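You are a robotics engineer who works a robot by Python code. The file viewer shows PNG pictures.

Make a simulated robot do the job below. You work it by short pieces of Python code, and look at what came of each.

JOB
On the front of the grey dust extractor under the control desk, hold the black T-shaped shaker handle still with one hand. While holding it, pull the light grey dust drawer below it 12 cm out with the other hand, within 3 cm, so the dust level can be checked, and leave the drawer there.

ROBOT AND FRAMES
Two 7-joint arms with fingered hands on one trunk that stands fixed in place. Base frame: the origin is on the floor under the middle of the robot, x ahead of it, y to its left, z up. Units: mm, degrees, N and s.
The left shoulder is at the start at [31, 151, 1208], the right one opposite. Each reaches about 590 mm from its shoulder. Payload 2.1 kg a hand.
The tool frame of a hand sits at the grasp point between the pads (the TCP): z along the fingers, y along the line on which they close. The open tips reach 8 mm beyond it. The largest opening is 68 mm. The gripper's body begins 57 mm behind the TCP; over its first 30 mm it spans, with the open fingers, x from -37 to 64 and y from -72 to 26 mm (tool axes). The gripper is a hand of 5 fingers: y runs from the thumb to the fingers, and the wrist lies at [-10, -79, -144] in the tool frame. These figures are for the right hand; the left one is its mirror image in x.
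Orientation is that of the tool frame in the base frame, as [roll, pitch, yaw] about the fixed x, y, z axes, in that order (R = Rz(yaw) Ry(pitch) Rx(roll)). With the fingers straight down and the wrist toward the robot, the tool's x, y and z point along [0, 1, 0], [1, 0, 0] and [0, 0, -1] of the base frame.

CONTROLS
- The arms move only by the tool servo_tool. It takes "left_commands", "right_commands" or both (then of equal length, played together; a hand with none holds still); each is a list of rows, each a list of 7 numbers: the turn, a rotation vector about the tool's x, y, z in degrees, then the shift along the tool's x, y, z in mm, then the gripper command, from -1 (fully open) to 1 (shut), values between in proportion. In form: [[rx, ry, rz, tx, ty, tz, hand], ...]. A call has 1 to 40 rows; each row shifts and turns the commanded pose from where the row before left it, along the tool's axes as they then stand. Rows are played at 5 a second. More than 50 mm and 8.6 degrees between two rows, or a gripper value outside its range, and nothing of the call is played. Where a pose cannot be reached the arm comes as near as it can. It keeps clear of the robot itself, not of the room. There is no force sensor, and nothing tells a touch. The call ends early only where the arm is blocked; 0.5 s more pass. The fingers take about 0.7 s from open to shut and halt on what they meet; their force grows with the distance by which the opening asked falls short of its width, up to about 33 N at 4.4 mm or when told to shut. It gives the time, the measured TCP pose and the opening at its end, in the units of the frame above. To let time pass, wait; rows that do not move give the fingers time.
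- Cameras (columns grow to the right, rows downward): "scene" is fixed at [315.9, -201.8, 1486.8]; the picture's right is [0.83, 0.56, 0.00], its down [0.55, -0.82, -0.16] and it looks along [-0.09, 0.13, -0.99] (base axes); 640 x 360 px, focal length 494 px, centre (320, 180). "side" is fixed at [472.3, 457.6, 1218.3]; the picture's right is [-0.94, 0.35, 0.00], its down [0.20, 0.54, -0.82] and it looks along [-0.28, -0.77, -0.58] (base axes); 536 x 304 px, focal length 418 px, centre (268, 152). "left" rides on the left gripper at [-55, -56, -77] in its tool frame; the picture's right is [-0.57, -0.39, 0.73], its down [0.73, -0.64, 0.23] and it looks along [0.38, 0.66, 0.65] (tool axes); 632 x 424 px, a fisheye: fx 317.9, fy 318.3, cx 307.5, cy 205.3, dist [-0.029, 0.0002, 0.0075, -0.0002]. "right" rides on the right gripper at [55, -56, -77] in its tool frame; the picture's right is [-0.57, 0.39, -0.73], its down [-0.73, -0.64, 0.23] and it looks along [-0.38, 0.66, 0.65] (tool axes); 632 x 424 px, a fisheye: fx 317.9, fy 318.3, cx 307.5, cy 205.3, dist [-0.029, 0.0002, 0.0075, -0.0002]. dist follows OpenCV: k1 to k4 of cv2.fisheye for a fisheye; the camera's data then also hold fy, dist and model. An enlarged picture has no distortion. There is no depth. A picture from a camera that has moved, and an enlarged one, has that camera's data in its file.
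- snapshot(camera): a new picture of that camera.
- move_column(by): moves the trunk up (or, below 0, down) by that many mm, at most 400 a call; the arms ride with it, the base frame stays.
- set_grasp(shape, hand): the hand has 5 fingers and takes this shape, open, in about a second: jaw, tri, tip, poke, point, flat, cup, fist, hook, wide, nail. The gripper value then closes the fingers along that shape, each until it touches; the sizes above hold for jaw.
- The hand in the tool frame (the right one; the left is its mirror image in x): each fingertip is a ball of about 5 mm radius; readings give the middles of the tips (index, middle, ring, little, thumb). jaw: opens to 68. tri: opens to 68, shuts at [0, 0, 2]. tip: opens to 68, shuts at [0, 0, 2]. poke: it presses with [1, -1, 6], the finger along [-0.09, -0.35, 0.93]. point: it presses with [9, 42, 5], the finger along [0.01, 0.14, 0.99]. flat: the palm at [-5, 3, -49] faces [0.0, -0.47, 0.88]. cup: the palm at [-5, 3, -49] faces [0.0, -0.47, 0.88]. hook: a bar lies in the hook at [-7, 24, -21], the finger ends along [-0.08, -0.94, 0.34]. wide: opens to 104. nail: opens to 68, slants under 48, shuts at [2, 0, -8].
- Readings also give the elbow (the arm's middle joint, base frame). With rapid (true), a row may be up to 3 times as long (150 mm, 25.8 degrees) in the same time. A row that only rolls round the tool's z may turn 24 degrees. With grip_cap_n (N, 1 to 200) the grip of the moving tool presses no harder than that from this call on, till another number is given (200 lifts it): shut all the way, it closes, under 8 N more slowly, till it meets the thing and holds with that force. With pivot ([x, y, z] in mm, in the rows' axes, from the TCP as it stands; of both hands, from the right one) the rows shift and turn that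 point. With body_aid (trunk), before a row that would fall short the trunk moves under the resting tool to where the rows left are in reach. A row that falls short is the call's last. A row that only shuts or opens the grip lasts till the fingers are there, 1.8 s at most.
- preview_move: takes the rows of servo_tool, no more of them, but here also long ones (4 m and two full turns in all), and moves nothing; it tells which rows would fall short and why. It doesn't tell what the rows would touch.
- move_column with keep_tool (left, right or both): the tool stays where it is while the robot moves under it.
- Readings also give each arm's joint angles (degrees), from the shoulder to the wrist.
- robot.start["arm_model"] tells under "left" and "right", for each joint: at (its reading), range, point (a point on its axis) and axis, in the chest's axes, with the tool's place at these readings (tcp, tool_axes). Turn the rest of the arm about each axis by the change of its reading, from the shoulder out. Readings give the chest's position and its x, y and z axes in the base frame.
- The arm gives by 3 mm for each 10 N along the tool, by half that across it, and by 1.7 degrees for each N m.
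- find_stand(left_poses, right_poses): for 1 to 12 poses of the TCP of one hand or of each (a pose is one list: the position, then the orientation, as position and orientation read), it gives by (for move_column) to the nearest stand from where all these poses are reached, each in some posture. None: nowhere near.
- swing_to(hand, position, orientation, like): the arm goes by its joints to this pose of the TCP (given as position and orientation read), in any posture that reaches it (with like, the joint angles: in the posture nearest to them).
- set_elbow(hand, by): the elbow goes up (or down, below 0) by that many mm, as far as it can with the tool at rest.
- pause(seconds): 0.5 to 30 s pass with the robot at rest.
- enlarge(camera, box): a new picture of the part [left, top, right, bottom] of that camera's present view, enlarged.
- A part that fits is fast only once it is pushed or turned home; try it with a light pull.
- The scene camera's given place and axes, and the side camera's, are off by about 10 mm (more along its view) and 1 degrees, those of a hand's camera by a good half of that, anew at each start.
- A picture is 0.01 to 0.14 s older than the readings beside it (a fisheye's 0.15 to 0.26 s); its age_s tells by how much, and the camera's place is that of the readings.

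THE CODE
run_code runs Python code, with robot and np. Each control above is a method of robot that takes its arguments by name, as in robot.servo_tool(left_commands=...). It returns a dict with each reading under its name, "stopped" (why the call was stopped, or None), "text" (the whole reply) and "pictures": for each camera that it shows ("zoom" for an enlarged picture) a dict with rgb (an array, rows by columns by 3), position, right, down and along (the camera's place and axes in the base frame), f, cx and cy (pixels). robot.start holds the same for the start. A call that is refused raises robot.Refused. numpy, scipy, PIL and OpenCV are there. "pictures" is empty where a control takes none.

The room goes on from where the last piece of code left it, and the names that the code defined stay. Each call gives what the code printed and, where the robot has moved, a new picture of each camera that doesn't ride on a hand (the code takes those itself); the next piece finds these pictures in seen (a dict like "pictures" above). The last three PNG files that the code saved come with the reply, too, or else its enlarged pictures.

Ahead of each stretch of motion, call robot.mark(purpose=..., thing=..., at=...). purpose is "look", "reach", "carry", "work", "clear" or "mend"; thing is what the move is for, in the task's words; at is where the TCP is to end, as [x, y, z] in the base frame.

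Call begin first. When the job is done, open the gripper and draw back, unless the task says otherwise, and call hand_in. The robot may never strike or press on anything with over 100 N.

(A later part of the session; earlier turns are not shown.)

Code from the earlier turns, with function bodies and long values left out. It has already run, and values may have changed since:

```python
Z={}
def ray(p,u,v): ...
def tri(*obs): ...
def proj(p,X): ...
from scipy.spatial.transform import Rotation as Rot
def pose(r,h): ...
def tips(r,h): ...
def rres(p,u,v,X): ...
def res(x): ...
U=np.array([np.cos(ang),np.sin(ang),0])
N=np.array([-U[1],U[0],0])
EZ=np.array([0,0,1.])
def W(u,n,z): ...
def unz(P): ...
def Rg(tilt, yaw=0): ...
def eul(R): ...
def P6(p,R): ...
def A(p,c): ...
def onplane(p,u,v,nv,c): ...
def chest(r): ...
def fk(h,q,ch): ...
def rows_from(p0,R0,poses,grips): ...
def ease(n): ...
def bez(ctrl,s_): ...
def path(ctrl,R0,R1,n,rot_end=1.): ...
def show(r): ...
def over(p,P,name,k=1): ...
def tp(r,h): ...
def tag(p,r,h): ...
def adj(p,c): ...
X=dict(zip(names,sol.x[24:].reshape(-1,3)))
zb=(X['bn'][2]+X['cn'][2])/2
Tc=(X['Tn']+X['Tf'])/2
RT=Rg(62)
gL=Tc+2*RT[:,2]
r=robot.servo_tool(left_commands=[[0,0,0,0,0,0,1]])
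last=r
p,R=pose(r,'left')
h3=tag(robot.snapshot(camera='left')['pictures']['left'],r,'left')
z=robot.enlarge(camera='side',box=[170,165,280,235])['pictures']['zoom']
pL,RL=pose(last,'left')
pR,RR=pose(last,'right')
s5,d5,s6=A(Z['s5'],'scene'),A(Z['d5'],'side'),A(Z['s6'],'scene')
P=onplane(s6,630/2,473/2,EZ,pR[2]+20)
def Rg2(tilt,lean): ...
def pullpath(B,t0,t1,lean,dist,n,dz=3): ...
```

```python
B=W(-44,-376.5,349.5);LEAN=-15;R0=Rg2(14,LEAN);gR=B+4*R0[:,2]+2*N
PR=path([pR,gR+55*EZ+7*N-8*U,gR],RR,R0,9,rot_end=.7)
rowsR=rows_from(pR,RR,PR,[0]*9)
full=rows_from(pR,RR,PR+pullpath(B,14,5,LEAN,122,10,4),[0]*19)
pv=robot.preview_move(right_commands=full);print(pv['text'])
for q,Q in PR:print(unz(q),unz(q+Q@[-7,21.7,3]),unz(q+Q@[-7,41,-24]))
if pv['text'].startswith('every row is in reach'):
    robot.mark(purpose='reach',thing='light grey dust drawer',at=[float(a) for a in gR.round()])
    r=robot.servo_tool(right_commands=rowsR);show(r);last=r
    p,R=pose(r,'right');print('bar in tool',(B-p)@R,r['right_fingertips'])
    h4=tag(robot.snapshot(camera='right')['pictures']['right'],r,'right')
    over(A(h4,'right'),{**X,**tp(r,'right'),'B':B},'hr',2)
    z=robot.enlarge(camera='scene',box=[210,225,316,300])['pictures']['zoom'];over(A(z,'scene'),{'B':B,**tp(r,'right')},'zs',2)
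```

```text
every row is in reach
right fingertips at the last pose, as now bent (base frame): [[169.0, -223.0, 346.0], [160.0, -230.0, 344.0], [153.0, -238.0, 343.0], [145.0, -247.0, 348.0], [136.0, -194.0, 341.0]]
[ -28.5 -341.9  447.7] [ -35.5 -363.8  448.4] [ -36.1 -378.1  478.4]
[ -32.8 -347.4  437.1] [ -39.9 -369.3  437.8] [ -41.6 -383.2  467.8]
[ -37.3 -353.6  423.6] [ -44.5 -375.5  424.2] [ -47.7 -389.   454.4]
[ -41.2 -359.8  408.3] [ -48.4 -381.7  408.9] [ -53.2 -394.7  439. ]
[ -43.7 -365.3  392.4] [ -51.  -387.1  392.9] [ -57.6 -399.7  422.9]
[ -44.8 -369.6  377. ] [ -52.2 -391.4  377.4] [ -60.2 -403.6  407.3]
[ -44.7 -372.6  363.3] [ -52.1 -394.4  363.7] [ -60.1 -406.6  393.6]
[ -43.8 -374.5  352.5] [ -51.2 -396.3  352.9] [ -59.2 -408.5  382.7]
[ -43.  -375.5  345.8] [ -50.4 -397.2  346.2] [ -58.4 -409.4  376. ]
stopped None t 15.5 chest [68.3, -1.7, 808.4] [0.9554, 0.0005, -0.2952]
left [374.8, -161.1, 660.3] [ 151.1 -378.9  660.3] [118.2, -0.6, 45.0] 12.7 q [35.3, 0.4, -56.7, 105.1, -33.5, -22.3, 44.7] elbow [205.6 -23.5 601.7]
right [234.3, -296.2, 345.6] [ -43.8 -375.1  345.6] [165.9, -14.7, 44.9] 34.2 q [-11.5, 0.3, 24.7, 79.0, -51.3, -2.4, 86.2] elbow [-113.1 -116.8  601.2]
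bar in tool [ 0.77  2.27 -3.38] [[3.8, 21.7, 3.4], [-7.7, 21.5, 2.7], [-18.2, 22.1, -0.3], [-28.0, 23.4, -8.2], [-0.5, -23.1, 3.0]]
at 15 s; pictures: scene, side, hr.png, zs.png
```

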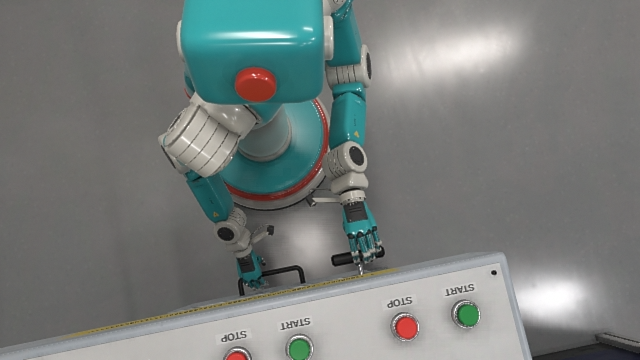

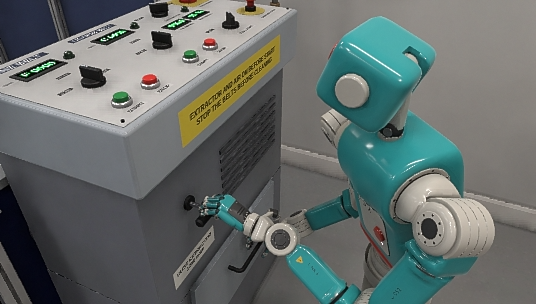

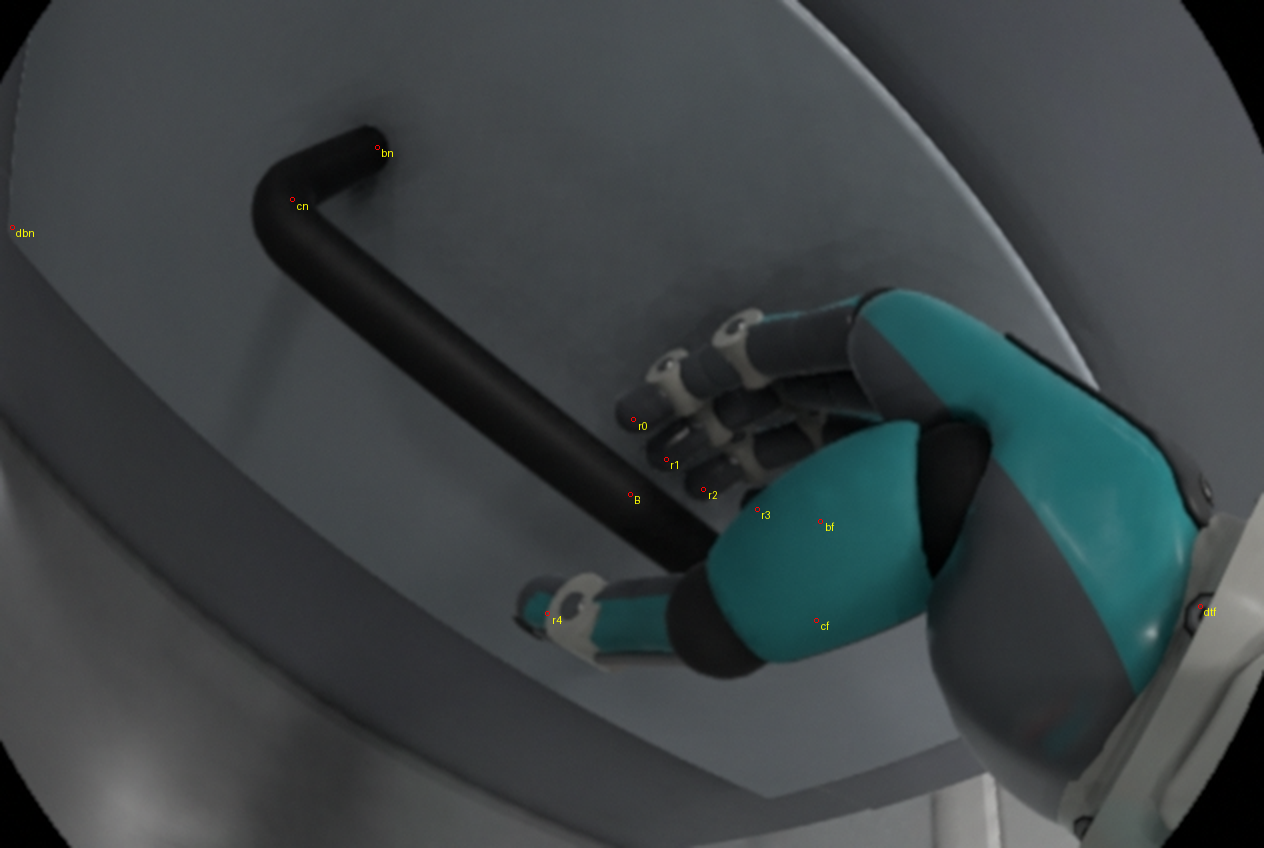

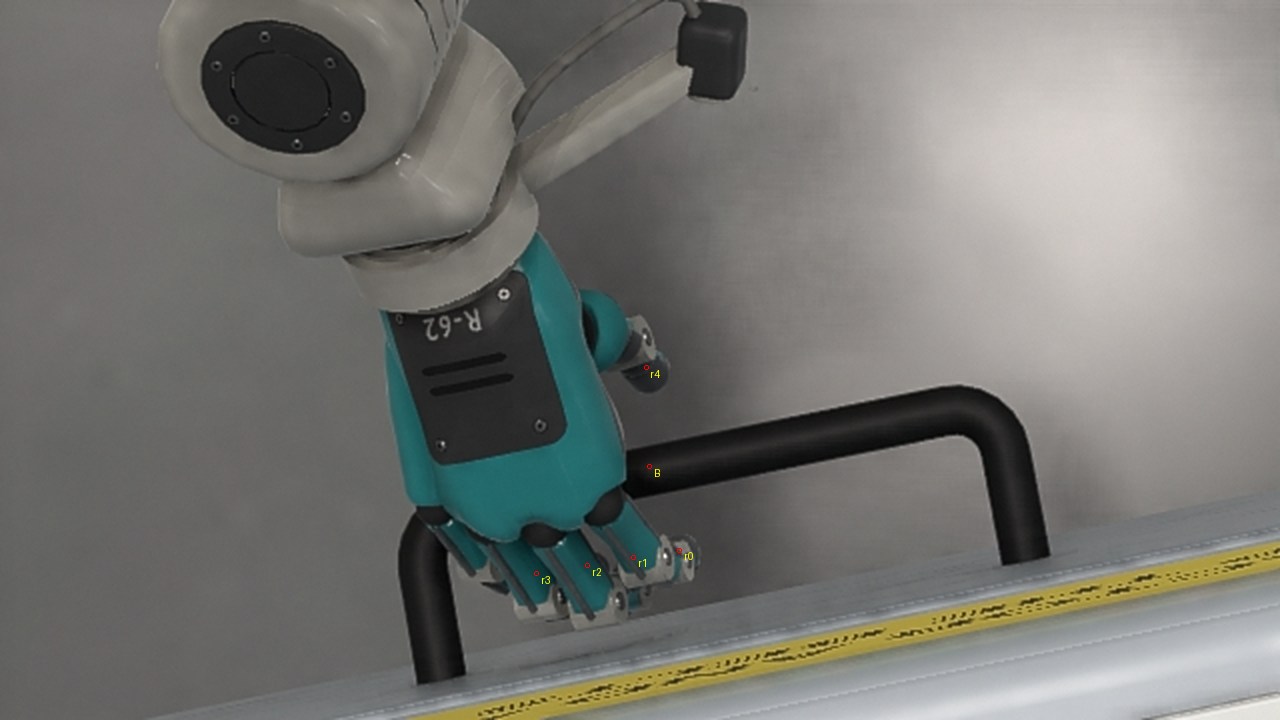

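```python
robot.mark(purpose='reach',thing='light grey dust drawer',at=[float(a) for a in gR.round()])
r=robot.servo_tool(right_commands=[[0,0,0,0,0,0,1]]);show(r);last=r
p,R=pose(r,'right');print('bar in tool',(B-p)@R,r['right_fingertips'],r['left_fingertips'])
h4=tag(robot.snapshot(camera='right')['pictures']['right'],r,'right')
over(A(h4,'right'),{**X,**tp(r,'right'),'B':B},'hr',2)
h3=tag(robot.snapshot(camera='left')['pictures']['left'],r,'left')
over(A(h3,'left'),{**X,**tp(r,'left'),'Tc':Tc},'hl',2)
```

```text
stopped None t 17.6 chest [70.3, -3.1, 808.5] [0.9549, 0.0012, -0.2969]
left [375.2, -161.6, 660.5] [ 151.  -379.6  660.5] [118.2, -0.7, 44.9] 12.2 q [35.3, 0.6, -56.8, 105.6, -33.4, -22.5, 44.7] elbow [211.5 -25.  601.8]
right [234.7, -294.2, 340.6] [ -42.1 -374.   340.6] [166.3, -14.7, 45.0] 2.3 q [-10.2, -0.6, 26.1, 77.2, -52.3, -0.9, 85.6] elbow [-109.3 -115.7  595.3]
bar in tool [ 0.39  4.59 -8.24] [[3.6, 6.1, 1.6], [-6.5, 2.5, 0.4], [-18.0, 3.1, -0.7], [-28.3, 11.9, -8.0], [0.7, 0.4, -0.2]] [[-3.9, 8.2, 1.9], [9.9, 7.5, 1.0], [19.4, 9.0, -0.4], [29.2, 7.7, -7.8], [-0.5, -12.9, 0.3]]
at 18 s; pictures: scene, side, hr.png, hl.png
```

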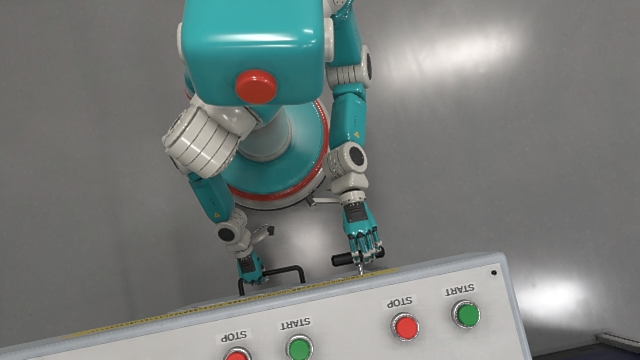

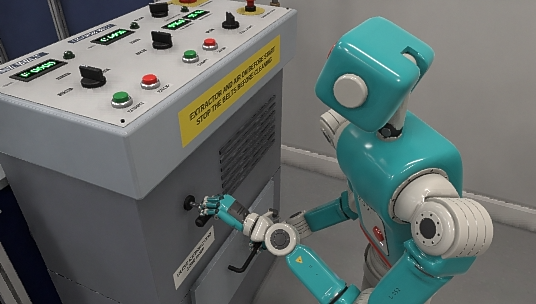

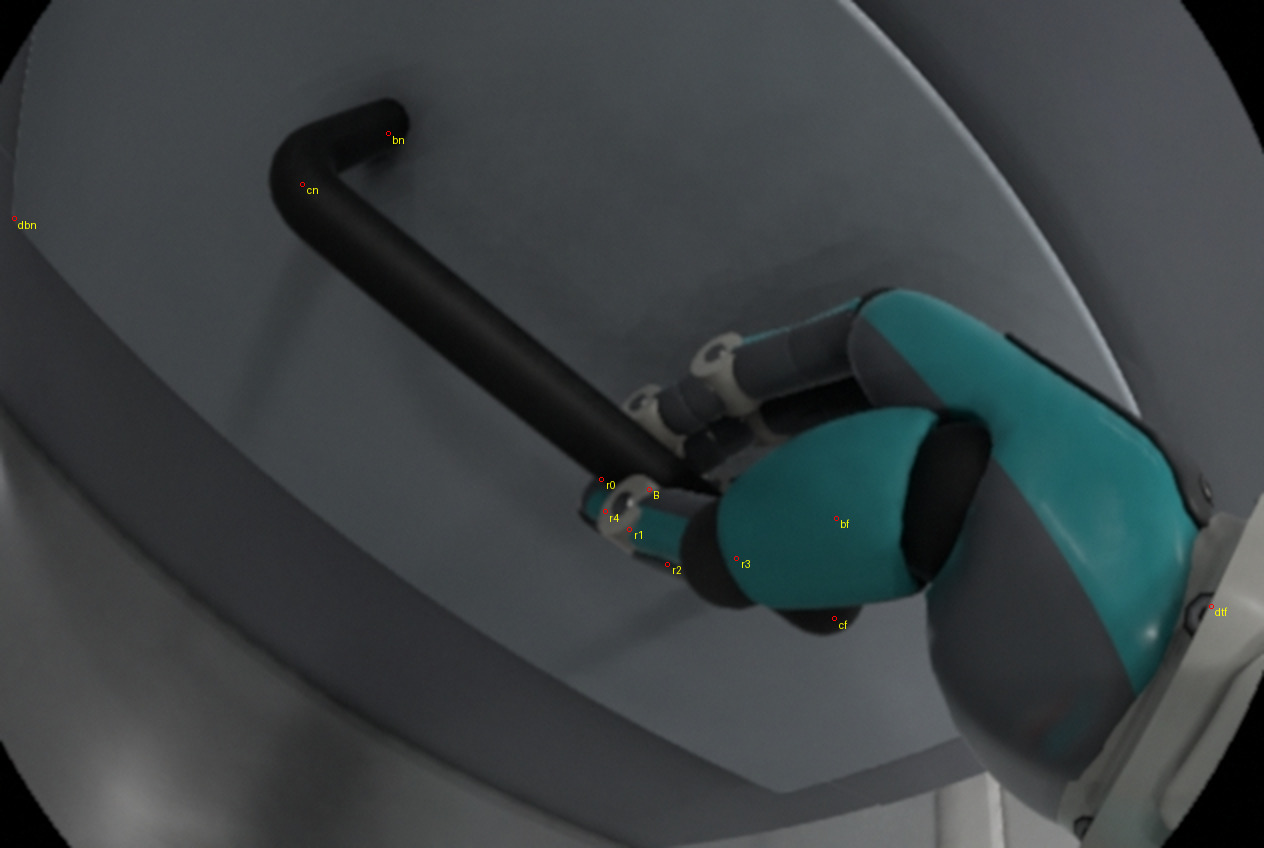

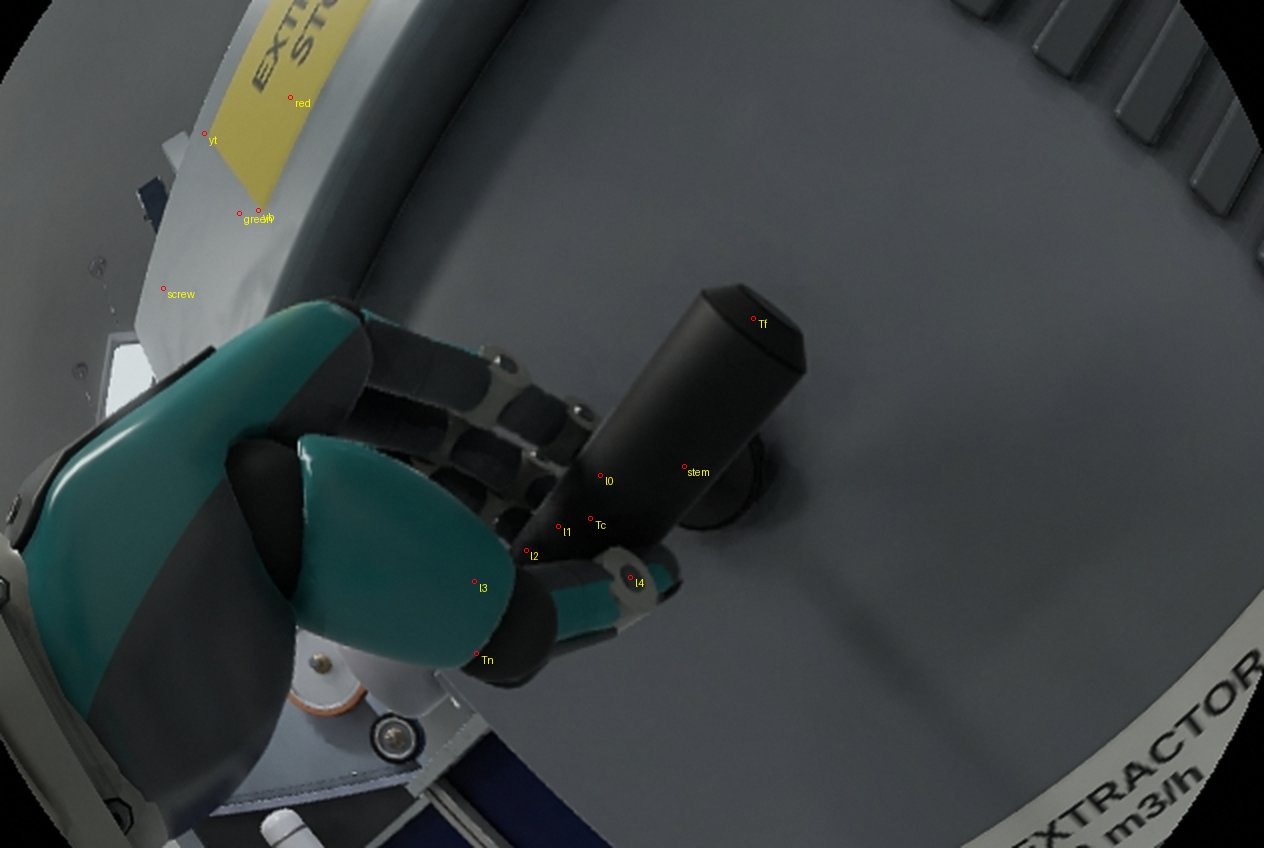

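```python
print(robot.preview_move(right_commands=[[0,0,0,0,0,0,1]])['text']);print(tips(last,'right'))
n=14;PR=[]
for s_ in ease(n):
    R=Rg2(14-9*s_,LEAN);off=np.array([0,-2.5,3.5+3.5*min(1,3*s_)])
    PR.append((B+121*s_*N+R@off,R))
rowsR=rows_from(gR,R0,PR,[1]*n);print(np.array(rowsR))
pv=robot.preview_move(right_commands=rowsR);print(pv['text'])
if pv['text'].startswith('every row is in reach'):
    robot.mark(purpose='work',thing='light grey dust drawer',at=[float(a) for a in PR[-1][0].round()])
    r=robot.servo_tool(right_commands=rowsR);show(r);last=r
    print(r['right_fingertips'],r['left_fingertips'])
    h4=tag(robot.snapshot(camera='right')['pictures']['right'],r,'right')
    XP={k:X[k]+120*N for k in('bn','bf','cn','cf','dtn','dtf','dbn')}
    over(A(h4,'right'),{**XP,**tp(r,'right')},'hr',2)
    h3=tag(robot.snapshot(camera='left')['pictures']['left'],r,'left')
    over(A(h3,'left'),{**X,**tp(r,'left'),'Tc':Tc},'hl',2)
    Z['s7']=robot.enlarge(camera='scene',box=[190,180,410,304])['pictures']['zoom'];over(A(Z['s7'],'scene'),XP,'zs',2)
```

```text
every row is in reach
right fingertips at the last pose, as now bent (base frame): [[242.0, -297.0, 347.0], [232.0, -302.0, 344.0], [225.0, -311.0, 343.0], [221.0, -323.0, 349.0], [235.0, -295.0, 346.0]]
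[[ 241.64 -296.18  341.41]
 [ 232.   -300.47  339.15]
 [ 224.15 -308.78  337.4 ]
 [ 220.28 -322.29  343.66]
 [ 235.37 -294.01  341.06]]
[[  0.31   0.     0.     0.    -4.63  -0.68   1.  ]
 [  0.46  -0.    -0.    -0.    -6.09  -0.95   1.  ]
 [  0.59   0.     0.     0.    -7.8   -1.16   1.  ]
 [  0.69   0.    -0.    -0.    -9.18  -1.26   1.  ]
 [  0.77   0.     0.    -0.   -10.23  -1.28   1.  ]
 [  0.82  -0.     0.     0.   -10.94  -1.98   1.  ]
 [  0.85   0.    -0.    -0.   -11.31  -2.08   1.  ]
 [  0.85  -0.    -0.     0.   -11.34  -1.92   1.  ]
 [  0.82  -0.     0.     0.   -11.02  -1.7    1.  ]
 [  0.77   0.     0.     0.   -10.36  -1.45   1.  ]
 [  0.69  -0.    -0.    -0.    -9.34  -1.18   1.  ]
 [  0.59   0.    -0.    -0.    -7.98  -0.91   1.  ]
 [  0.46  -0.     0.    -0.    -6.26  -0.65   1.  ]
 [  0.31   0.    -0.     0.    -4.19  -0.4    1.  ]]
right hand would fall short: row 14 (row 14: the arm would meet the robot's body; short by 4.0 mm and 0.0 degrees; no clear posture reaches the last pose from here; it does with the tool turned by [10.0, 10.0, 4.0] degrees about the base axes; with body_aid the robot looks for a place from which the rows are in reach)
right fingertips at the last pose, as now bent (base frame): [[157.0, -210.0, 343.0], [147.0, -215.0, 340.0], [140.0, -224.0, 339.0], [137.0, -237.0, 344.0], [150.0, -209.0, 343.0]]
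at 18 s; pictures: scene, side
```

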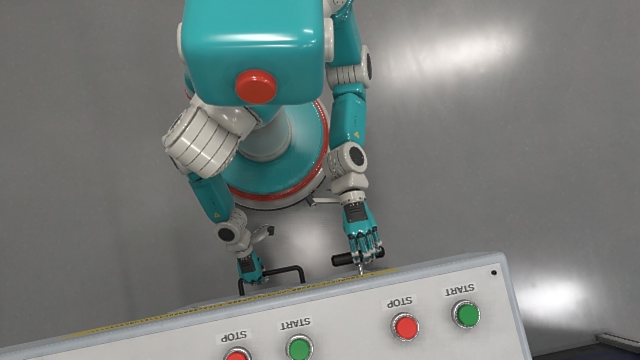

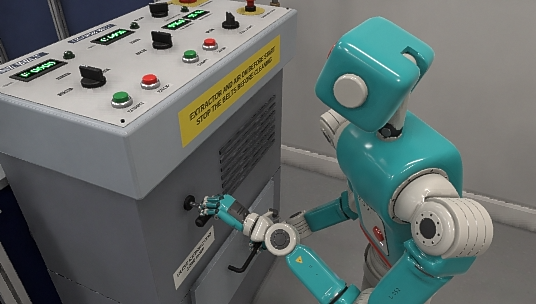

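```python
n=14;PR=[]
for s_ in ease(n):
    R=Rg2(14-13*s_,LEAN);off=np.array([0,-2.5,3.5+3.5*min(1,3*s_)])
    PR.append((B+121*s_*N+R@off,R))
rowsR=rows_from(gR,R0,PR,[1]*n)
pv=robot.preview_move(right_commands=rowsR);print(pv['text'])
if pv['text'].startswith('every row is in reach'):
    robot.mark(purpose='work',thing='light grey dust drawer',at=[float(a) for a in PR[-1][0].round()])
    r=robot.servo_tool(right_commands=rowsR);show(r);last=r;cmdR=PR[-1]
    print(unz(PR[-1][0]),r['right_fingertips'],r['left_fingertips'])
    h4=tag(robot.snapshot(camera='right')['pictures']['right'],r,'right')
    XP={k:X[k]+120*N for k in('bn','bf','cn','cf','dtn','dtf','dbn')}
    over(A(h4,'right'),{**XP,**tp(r,'right')},'hr',2)
    h3=tag(robot.snapshot(camera='left')['pictures']['left'],r,'left')
    over(A(h3,'left'),{**X,**tp(r,'left'),'Tc':Tc},'hl',2)
    Z['s7']=robot.enlarge(camera='scene',box=[190,180,410,304])['pictures']['zoom'];over(A(Z['s7'],'scene'),XP,'zs',2)
```

```text
every row is in reach
right fingertips at the last pose, as now bent (base frame): [[157.0, -210.0, 343.0], [146.0, -214.0, 340.0], [140.0, -224.0, 339.0], [137.0, -237.0, 343.0], [150.0, -208.0, 343.0]]
stopped None t 21.4 chest [69.4, -3.6, 807.3] [0.9551, 0.0011, -0.2964]
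left [375.0, -161.0, 660.3] [ 151.3 -379.   660.3] [118.2, -0.5, 45.0] 11.3 q [35.2, 0.6, -56.6, 105.5, -33.3, -22.4, 44.8] elbow [213.5 -24.2 600.8]
right [149.6, -209.7, 340.5] [ -42.5 -254.1  340.5] [179.0, -15.2, 45.1] 2.0 q [-31.6, 12.5, -5.1, 91.7, -67.0, -22.6, 123.3] elbow [-180.2  -96.9  642. ]
[ -42.2 -253.1  342.7] [[3.9, 5.8, 1.3], [-6.8, 1.4, -0.3], [-17.2, 1.9, -2.0], [-27.6, 9.3, -9.1], [-0.2, 1.2, -0.9]] [[-3.9, 8.2, 1.9], [7.5, 8.0, 1.7], [16.9, 9.1, 0.2], [28.2, 7.6, -7.9], [0.9, -13.1, 1.5]]
at 21 s; pictures: scene, side, hr.png, hl.png, zs.png
```

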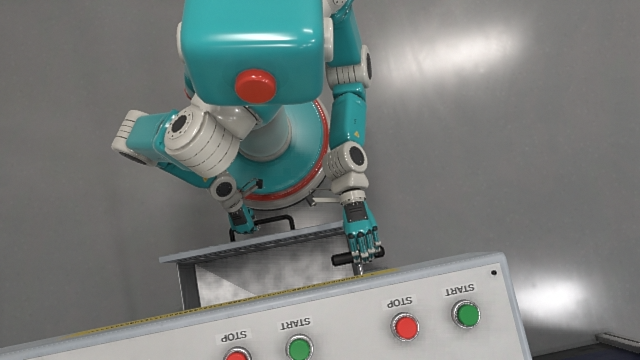

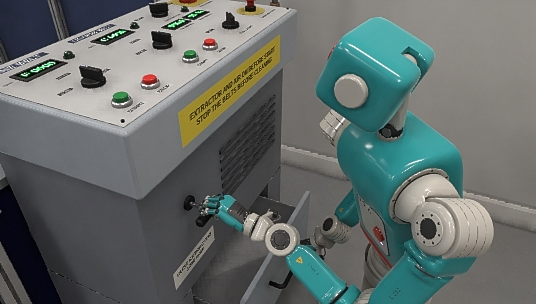

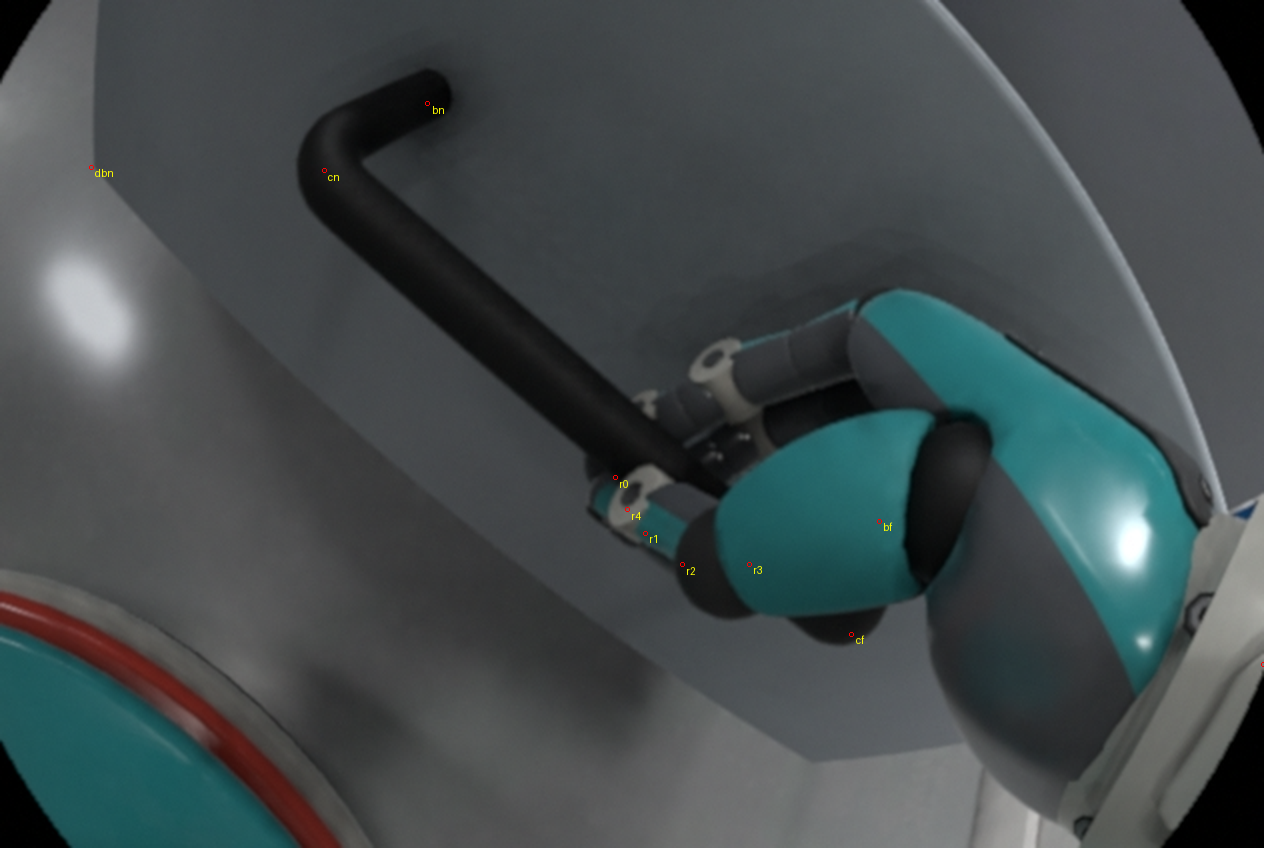

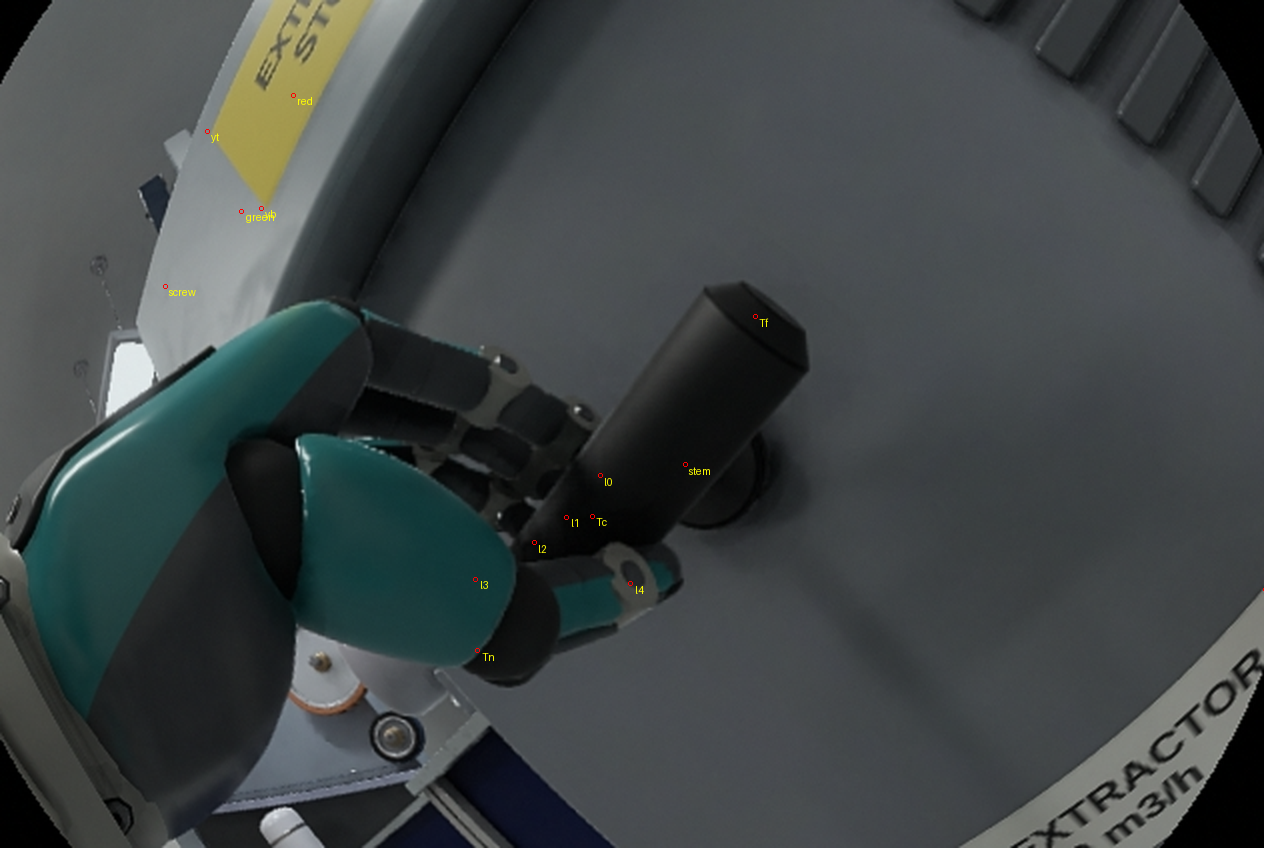

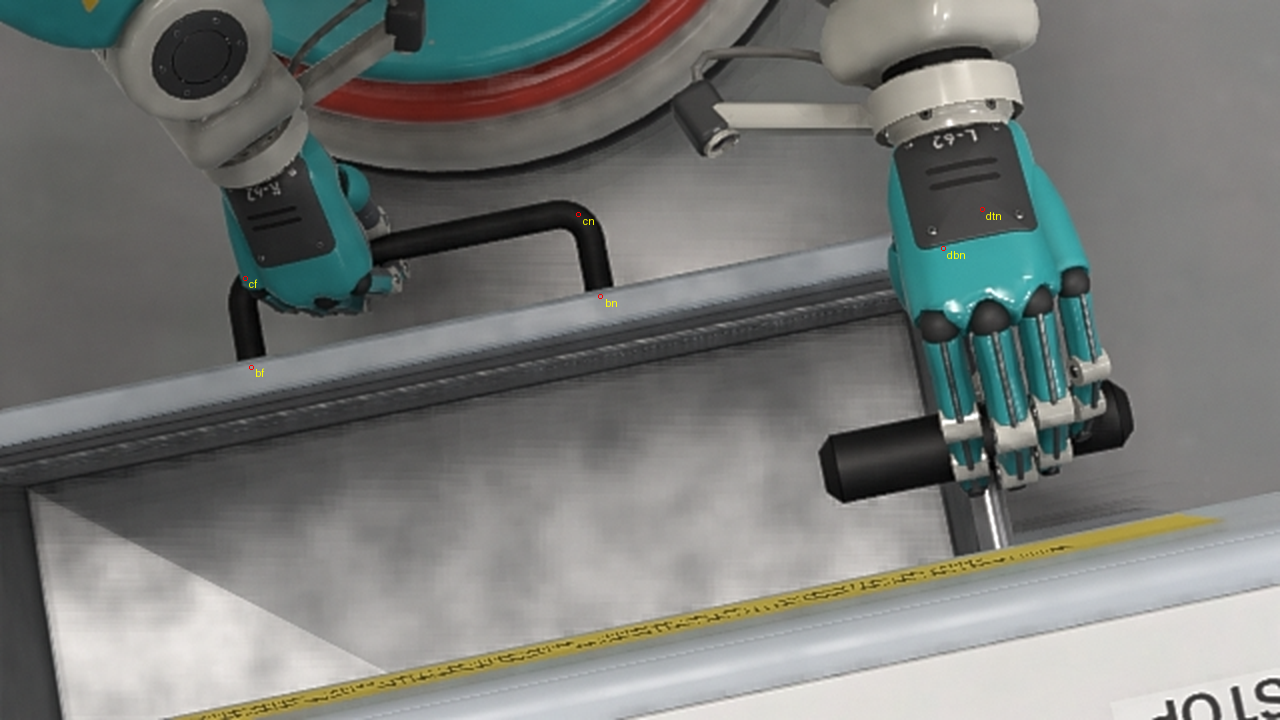

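```python
q0,Q0=cmdR
for end,tl,ln in((W(-110,-255,490),0,-15),(W(-130,-255,490),0,-10),(W(-100,-260,480),-3,-15)):
    PR=path([q0,q0+60*EZ+2*N,q0+110*EZ-20*U+6*N,end],Q0,Rg2(tl,ln),11)
    g=[.22]*8+[0,-.5,-1]
    rowsR=[[0,0,0,0,0,0,.22]]+rows_from(q0,Q0,PR,g)
    pv=robot.preview_move(right_commands=rowsR);print(pv['text'])
    if pv['text'].startswith('every row is in reach'):break
for (q,Q),g_ in zip(PR,g):print(unz(q),unz(q+Q@[-7,18,3]),unz(q+Q@[-7,40,-24]),g_)
```

```text
every row is in reach
right fingertips at the last pose, as now bent (base frame): [[110.0, -258.0, 489.0], [99.0, -263.0, 488.0], [92.0, -271.0, 488.0], [89.0, -285.0, 492.0], [103.0, -258.0, 491.0]]
[ -42.3 -252.8  351.1] [ -48.4 -270.9  346.7] [ -55.5 -292.4  373.1] 0.22
[ -43.1 -252.3  363.9] [ -49.1 -270.4  359.5] [ -56.2 -292.   385.9] 0.22
[ -45.  -251.7  379.8] [ -51.1 -269.7  375.4] [ -58.1 -291.4  401.7] 0.22
[ -48.7 -251.   397.6] [ -54.7 -269.1  393.1] [ -61.8 -290.7  419.4] 0.22
[ -54.5 -250.5  415.8] [ -60.5 -268.5  411.3] [ -67.5 -290.3  437.6] 0.22
[ -62.4 -250.3  433.6] [ -68.4 -268.3  429.1] [ -75.4 -290.1  455.3] 0.22
[ -72.1 -250.6  450. ] [ -78.2 -268.6  445.4] [ -85.2 -290.5  471.6] 0.22
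[ -83.  -251.4  464.3] [ -89.  -269.4  459.7] [ -96.  -291.3  485.8] 0.22
[ -93.9 -252.6  476. ] [ -99.9 -270.7  471.3] [-106.9 -292.6  497.4] 0
[-103.4 -254.   484.7] [-109.4 -272.   480. ] [-116.4 -293.9  506.1] -0.5
[-110. -255.  490.] [-116.  -273.   485.3] [-123.  -295.   511.4] -1
at 21 s; pictures: scene, side
```

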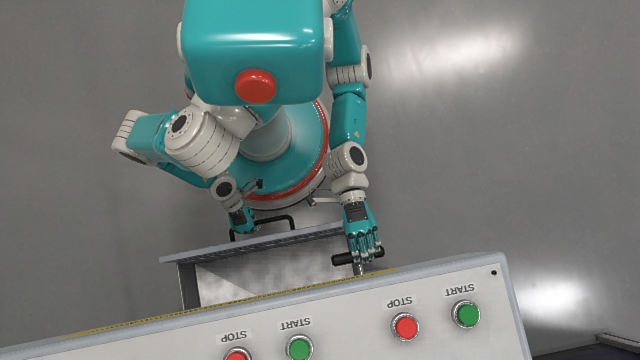

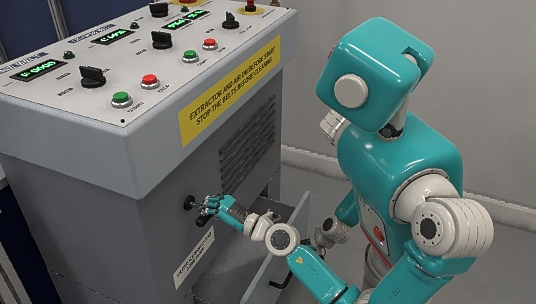

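```python
for end in(W(-125,-250,515),W(-110,-255,490)):
    PR=path([q0,q0+60*EZ+3*N,q0+115*EZ-20*U+6*N,end],Q0,Rg2(0,-15),11)
    rowsR=[[0,0,0,0,0,0,.22]]+rows_from(q0,Q0,PR,[.22]*7+[0,-.35,-.7,-1])
    pv=robot.preview_move(right_commands=rowsR);print(pv['text'])
    if pv['text'].startswith('every row is in reach'):break
robot.mark(purpose='clear',thing='light grey dust drawer',at=[float(a) for a in end.round()])
r=robot.servo_tool(right_commands=rowsR);show(r);last=r
Z['s7']=robot.enlarge(camera='scene',box=[150,180,370,304])['pictures']['zoom'];over(A(Z['s7'],'scene'),XP,'zs',2)
```

```text
every row is in reach
right fingertips at the last pose, as now bent (base frame): [[96.0, -266.0, 514.0], [85.0, -270.0, 513.0], [78.0, -278.0, 513.0], [75.0, -292.0, 517.0], [89.0, -265.0, 516.0]]
stopped None t 25.2 chest [68.6, -1.2, 807.4] [0.9552, 0.0005, -0.2958]
left [375.0, -161.0, 660.3] [ 151.3 -379.   660.3] [118.1, -0.5, 44.9] 10.5 q [35.9, 0.6, -57.1, 105.1, -34.1, -22.6, 46.1] elbow [215.3 -27.5 598.5]
right [88.8, -264.7, 514.8] [-124.4 -250.   514.8] [-179.9, -14.6, 44.9] 64.5 q [-67.2, -10.6, 37.1, 139.1, 55.8, -24.7, 2.4] elbow [-180.9    2.5  760.7]
at 25 s; pictures: scene, side, zs.png
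```

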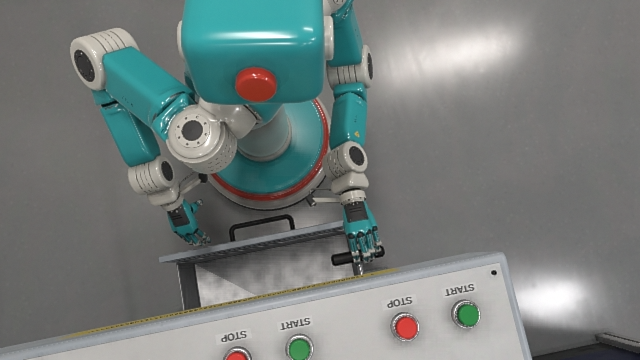

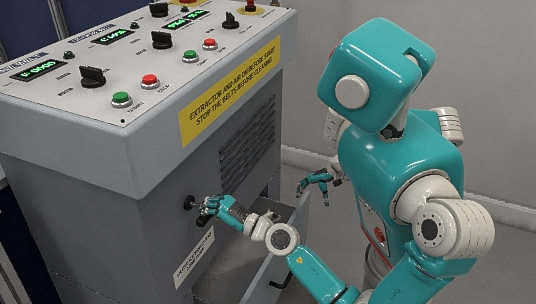

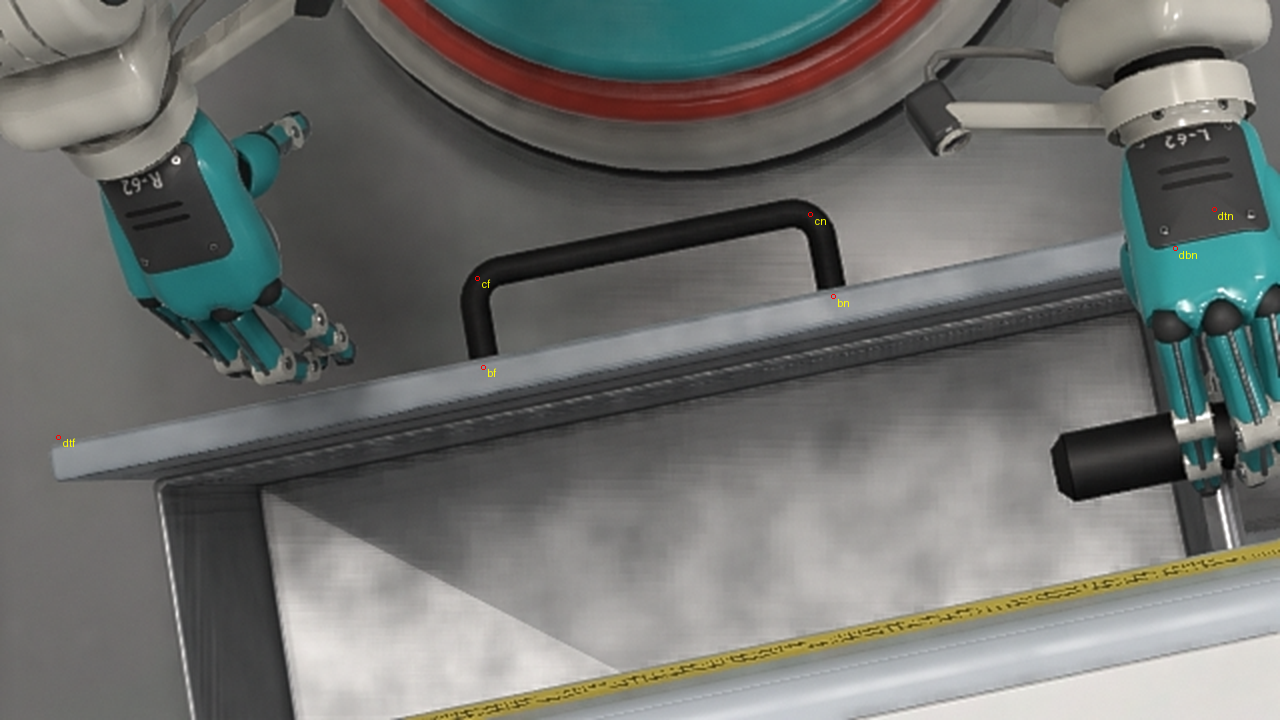

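```python
endL=gL+85*N+45*EZ+35*U
PL=path([gL,gL-55*RT[:,2],endL],RT,Rg(50),8)
rowsL=[[0,0,0,0,0,0,-.5]]+rows_from(gL,RT,PL,[-.7,-.9]+[-1]*6)
pv=robot.preview_move(left_commands=rowsL);print(pv['text'])
if pv['text'].startswith('every row is in reach'):
    robot.mark(purpose='clear',thing='black T-shaped shaker handle',at=[float(a) for a in endL.round()])
    r=robot.servo_tool(left_commands=rowsL);show(r);last=r
    Z['s8']=robot.enlarge(camera='scene',box=[190,180,410,304])['pictures']['zoom'];over(A(Z['s8'],'scene'),{**XP,'Tn':X['Tn'],'Tf':X['Tf']},'zs',2)
    Z['d8']=robot.enlarge(camera='side',box=[140,170,376,304])['pictures']['zoom'];over(A(Z['d8'],'side'),{**XP,'Tn':X['Tn'],'Tf':X['Tf']},'zd',2)
    print('bar now',unz(onplane(A(Z['s7'],'scene'),640/2,241/2,EZ,zb)),'was n=-375.9')
```

```text
every row is in reach
left fingertips at the last pose, as now bent (base frame): [[341.0, -84.0, 711.0], [351.0, -75.0, 711.0], [356.0, -68.0, 713.0], [358.0, -55.0, 718.0], [334.0, -71.0, 695.0]]
stopped None t 28.4 chest [67.4, 0.6, 807.2] [0.9554, 0.0001, -0.2954]
left [339.7, -75.2, 705.8] [ 187.  -293.4  705.8] [130.0, -0.1, 45.0] 63.6 q [46.3, 21.6, -56.5, 140.4, -3.6, -56.4, 37.9] elbow [292.1  10.5 628.9]
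right [90.0, -263.9, 513.5] [-123.  -250.2  513.5] [-179.9, -14.6, 44.9] 64.5 q [-67.1, -10.5, 37.0, 139.0, 55.6, -24.8, 2.7] elbow [-180.9    2.5  760.7]
bar now [ -32.1 -258.   349.5] was n=-375.9
at 28 s; pictures: scene, side, zs.png, zd.png
```

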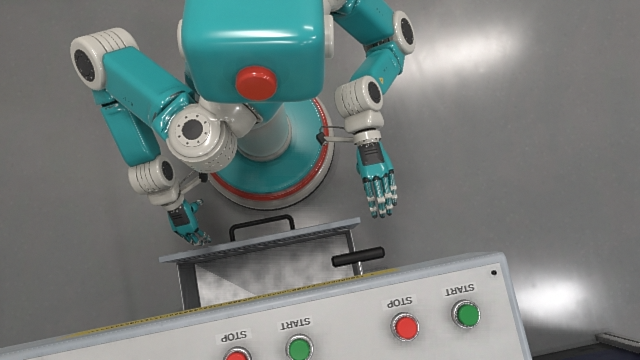

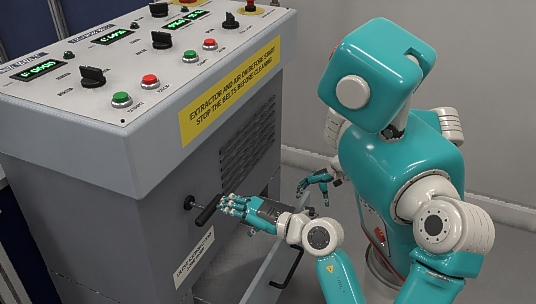

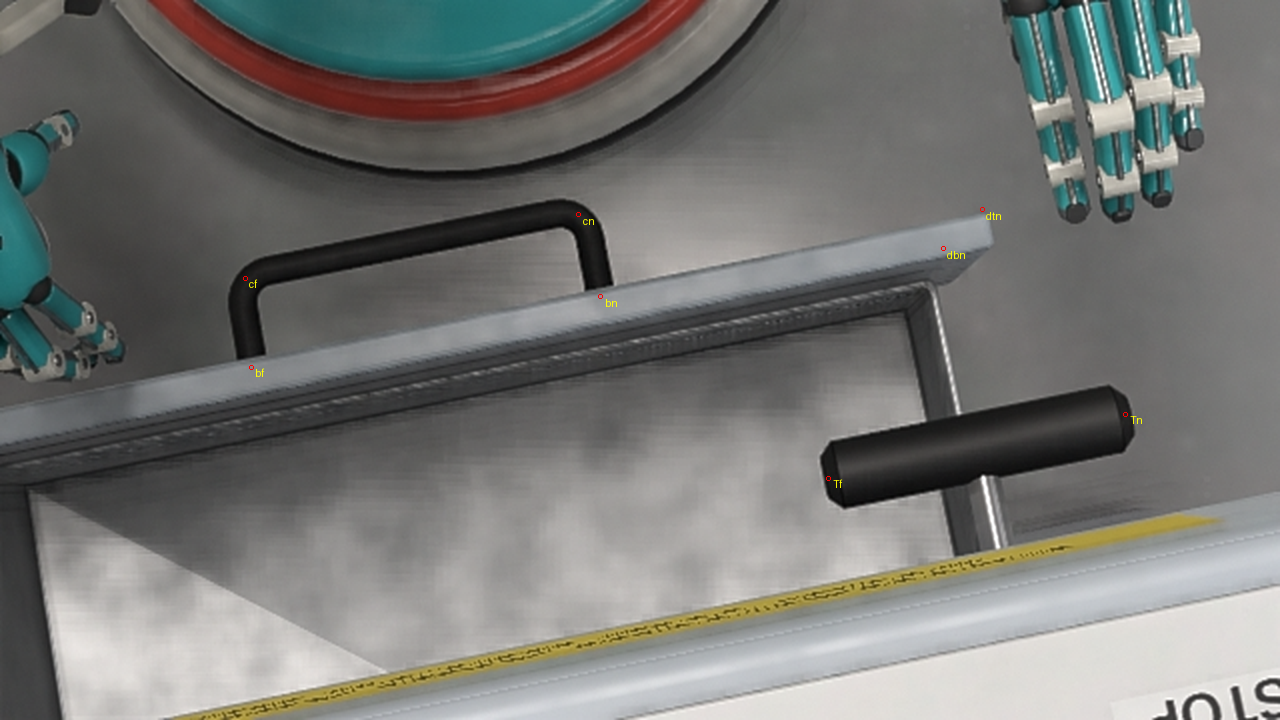

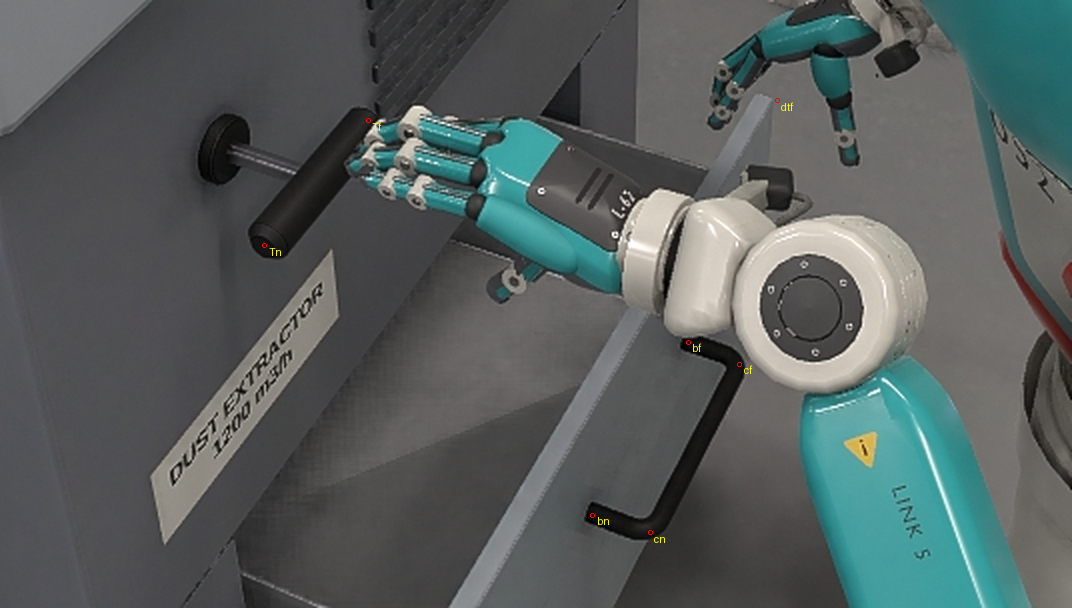

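Request:
hand_in()

```text
Handed in.
```

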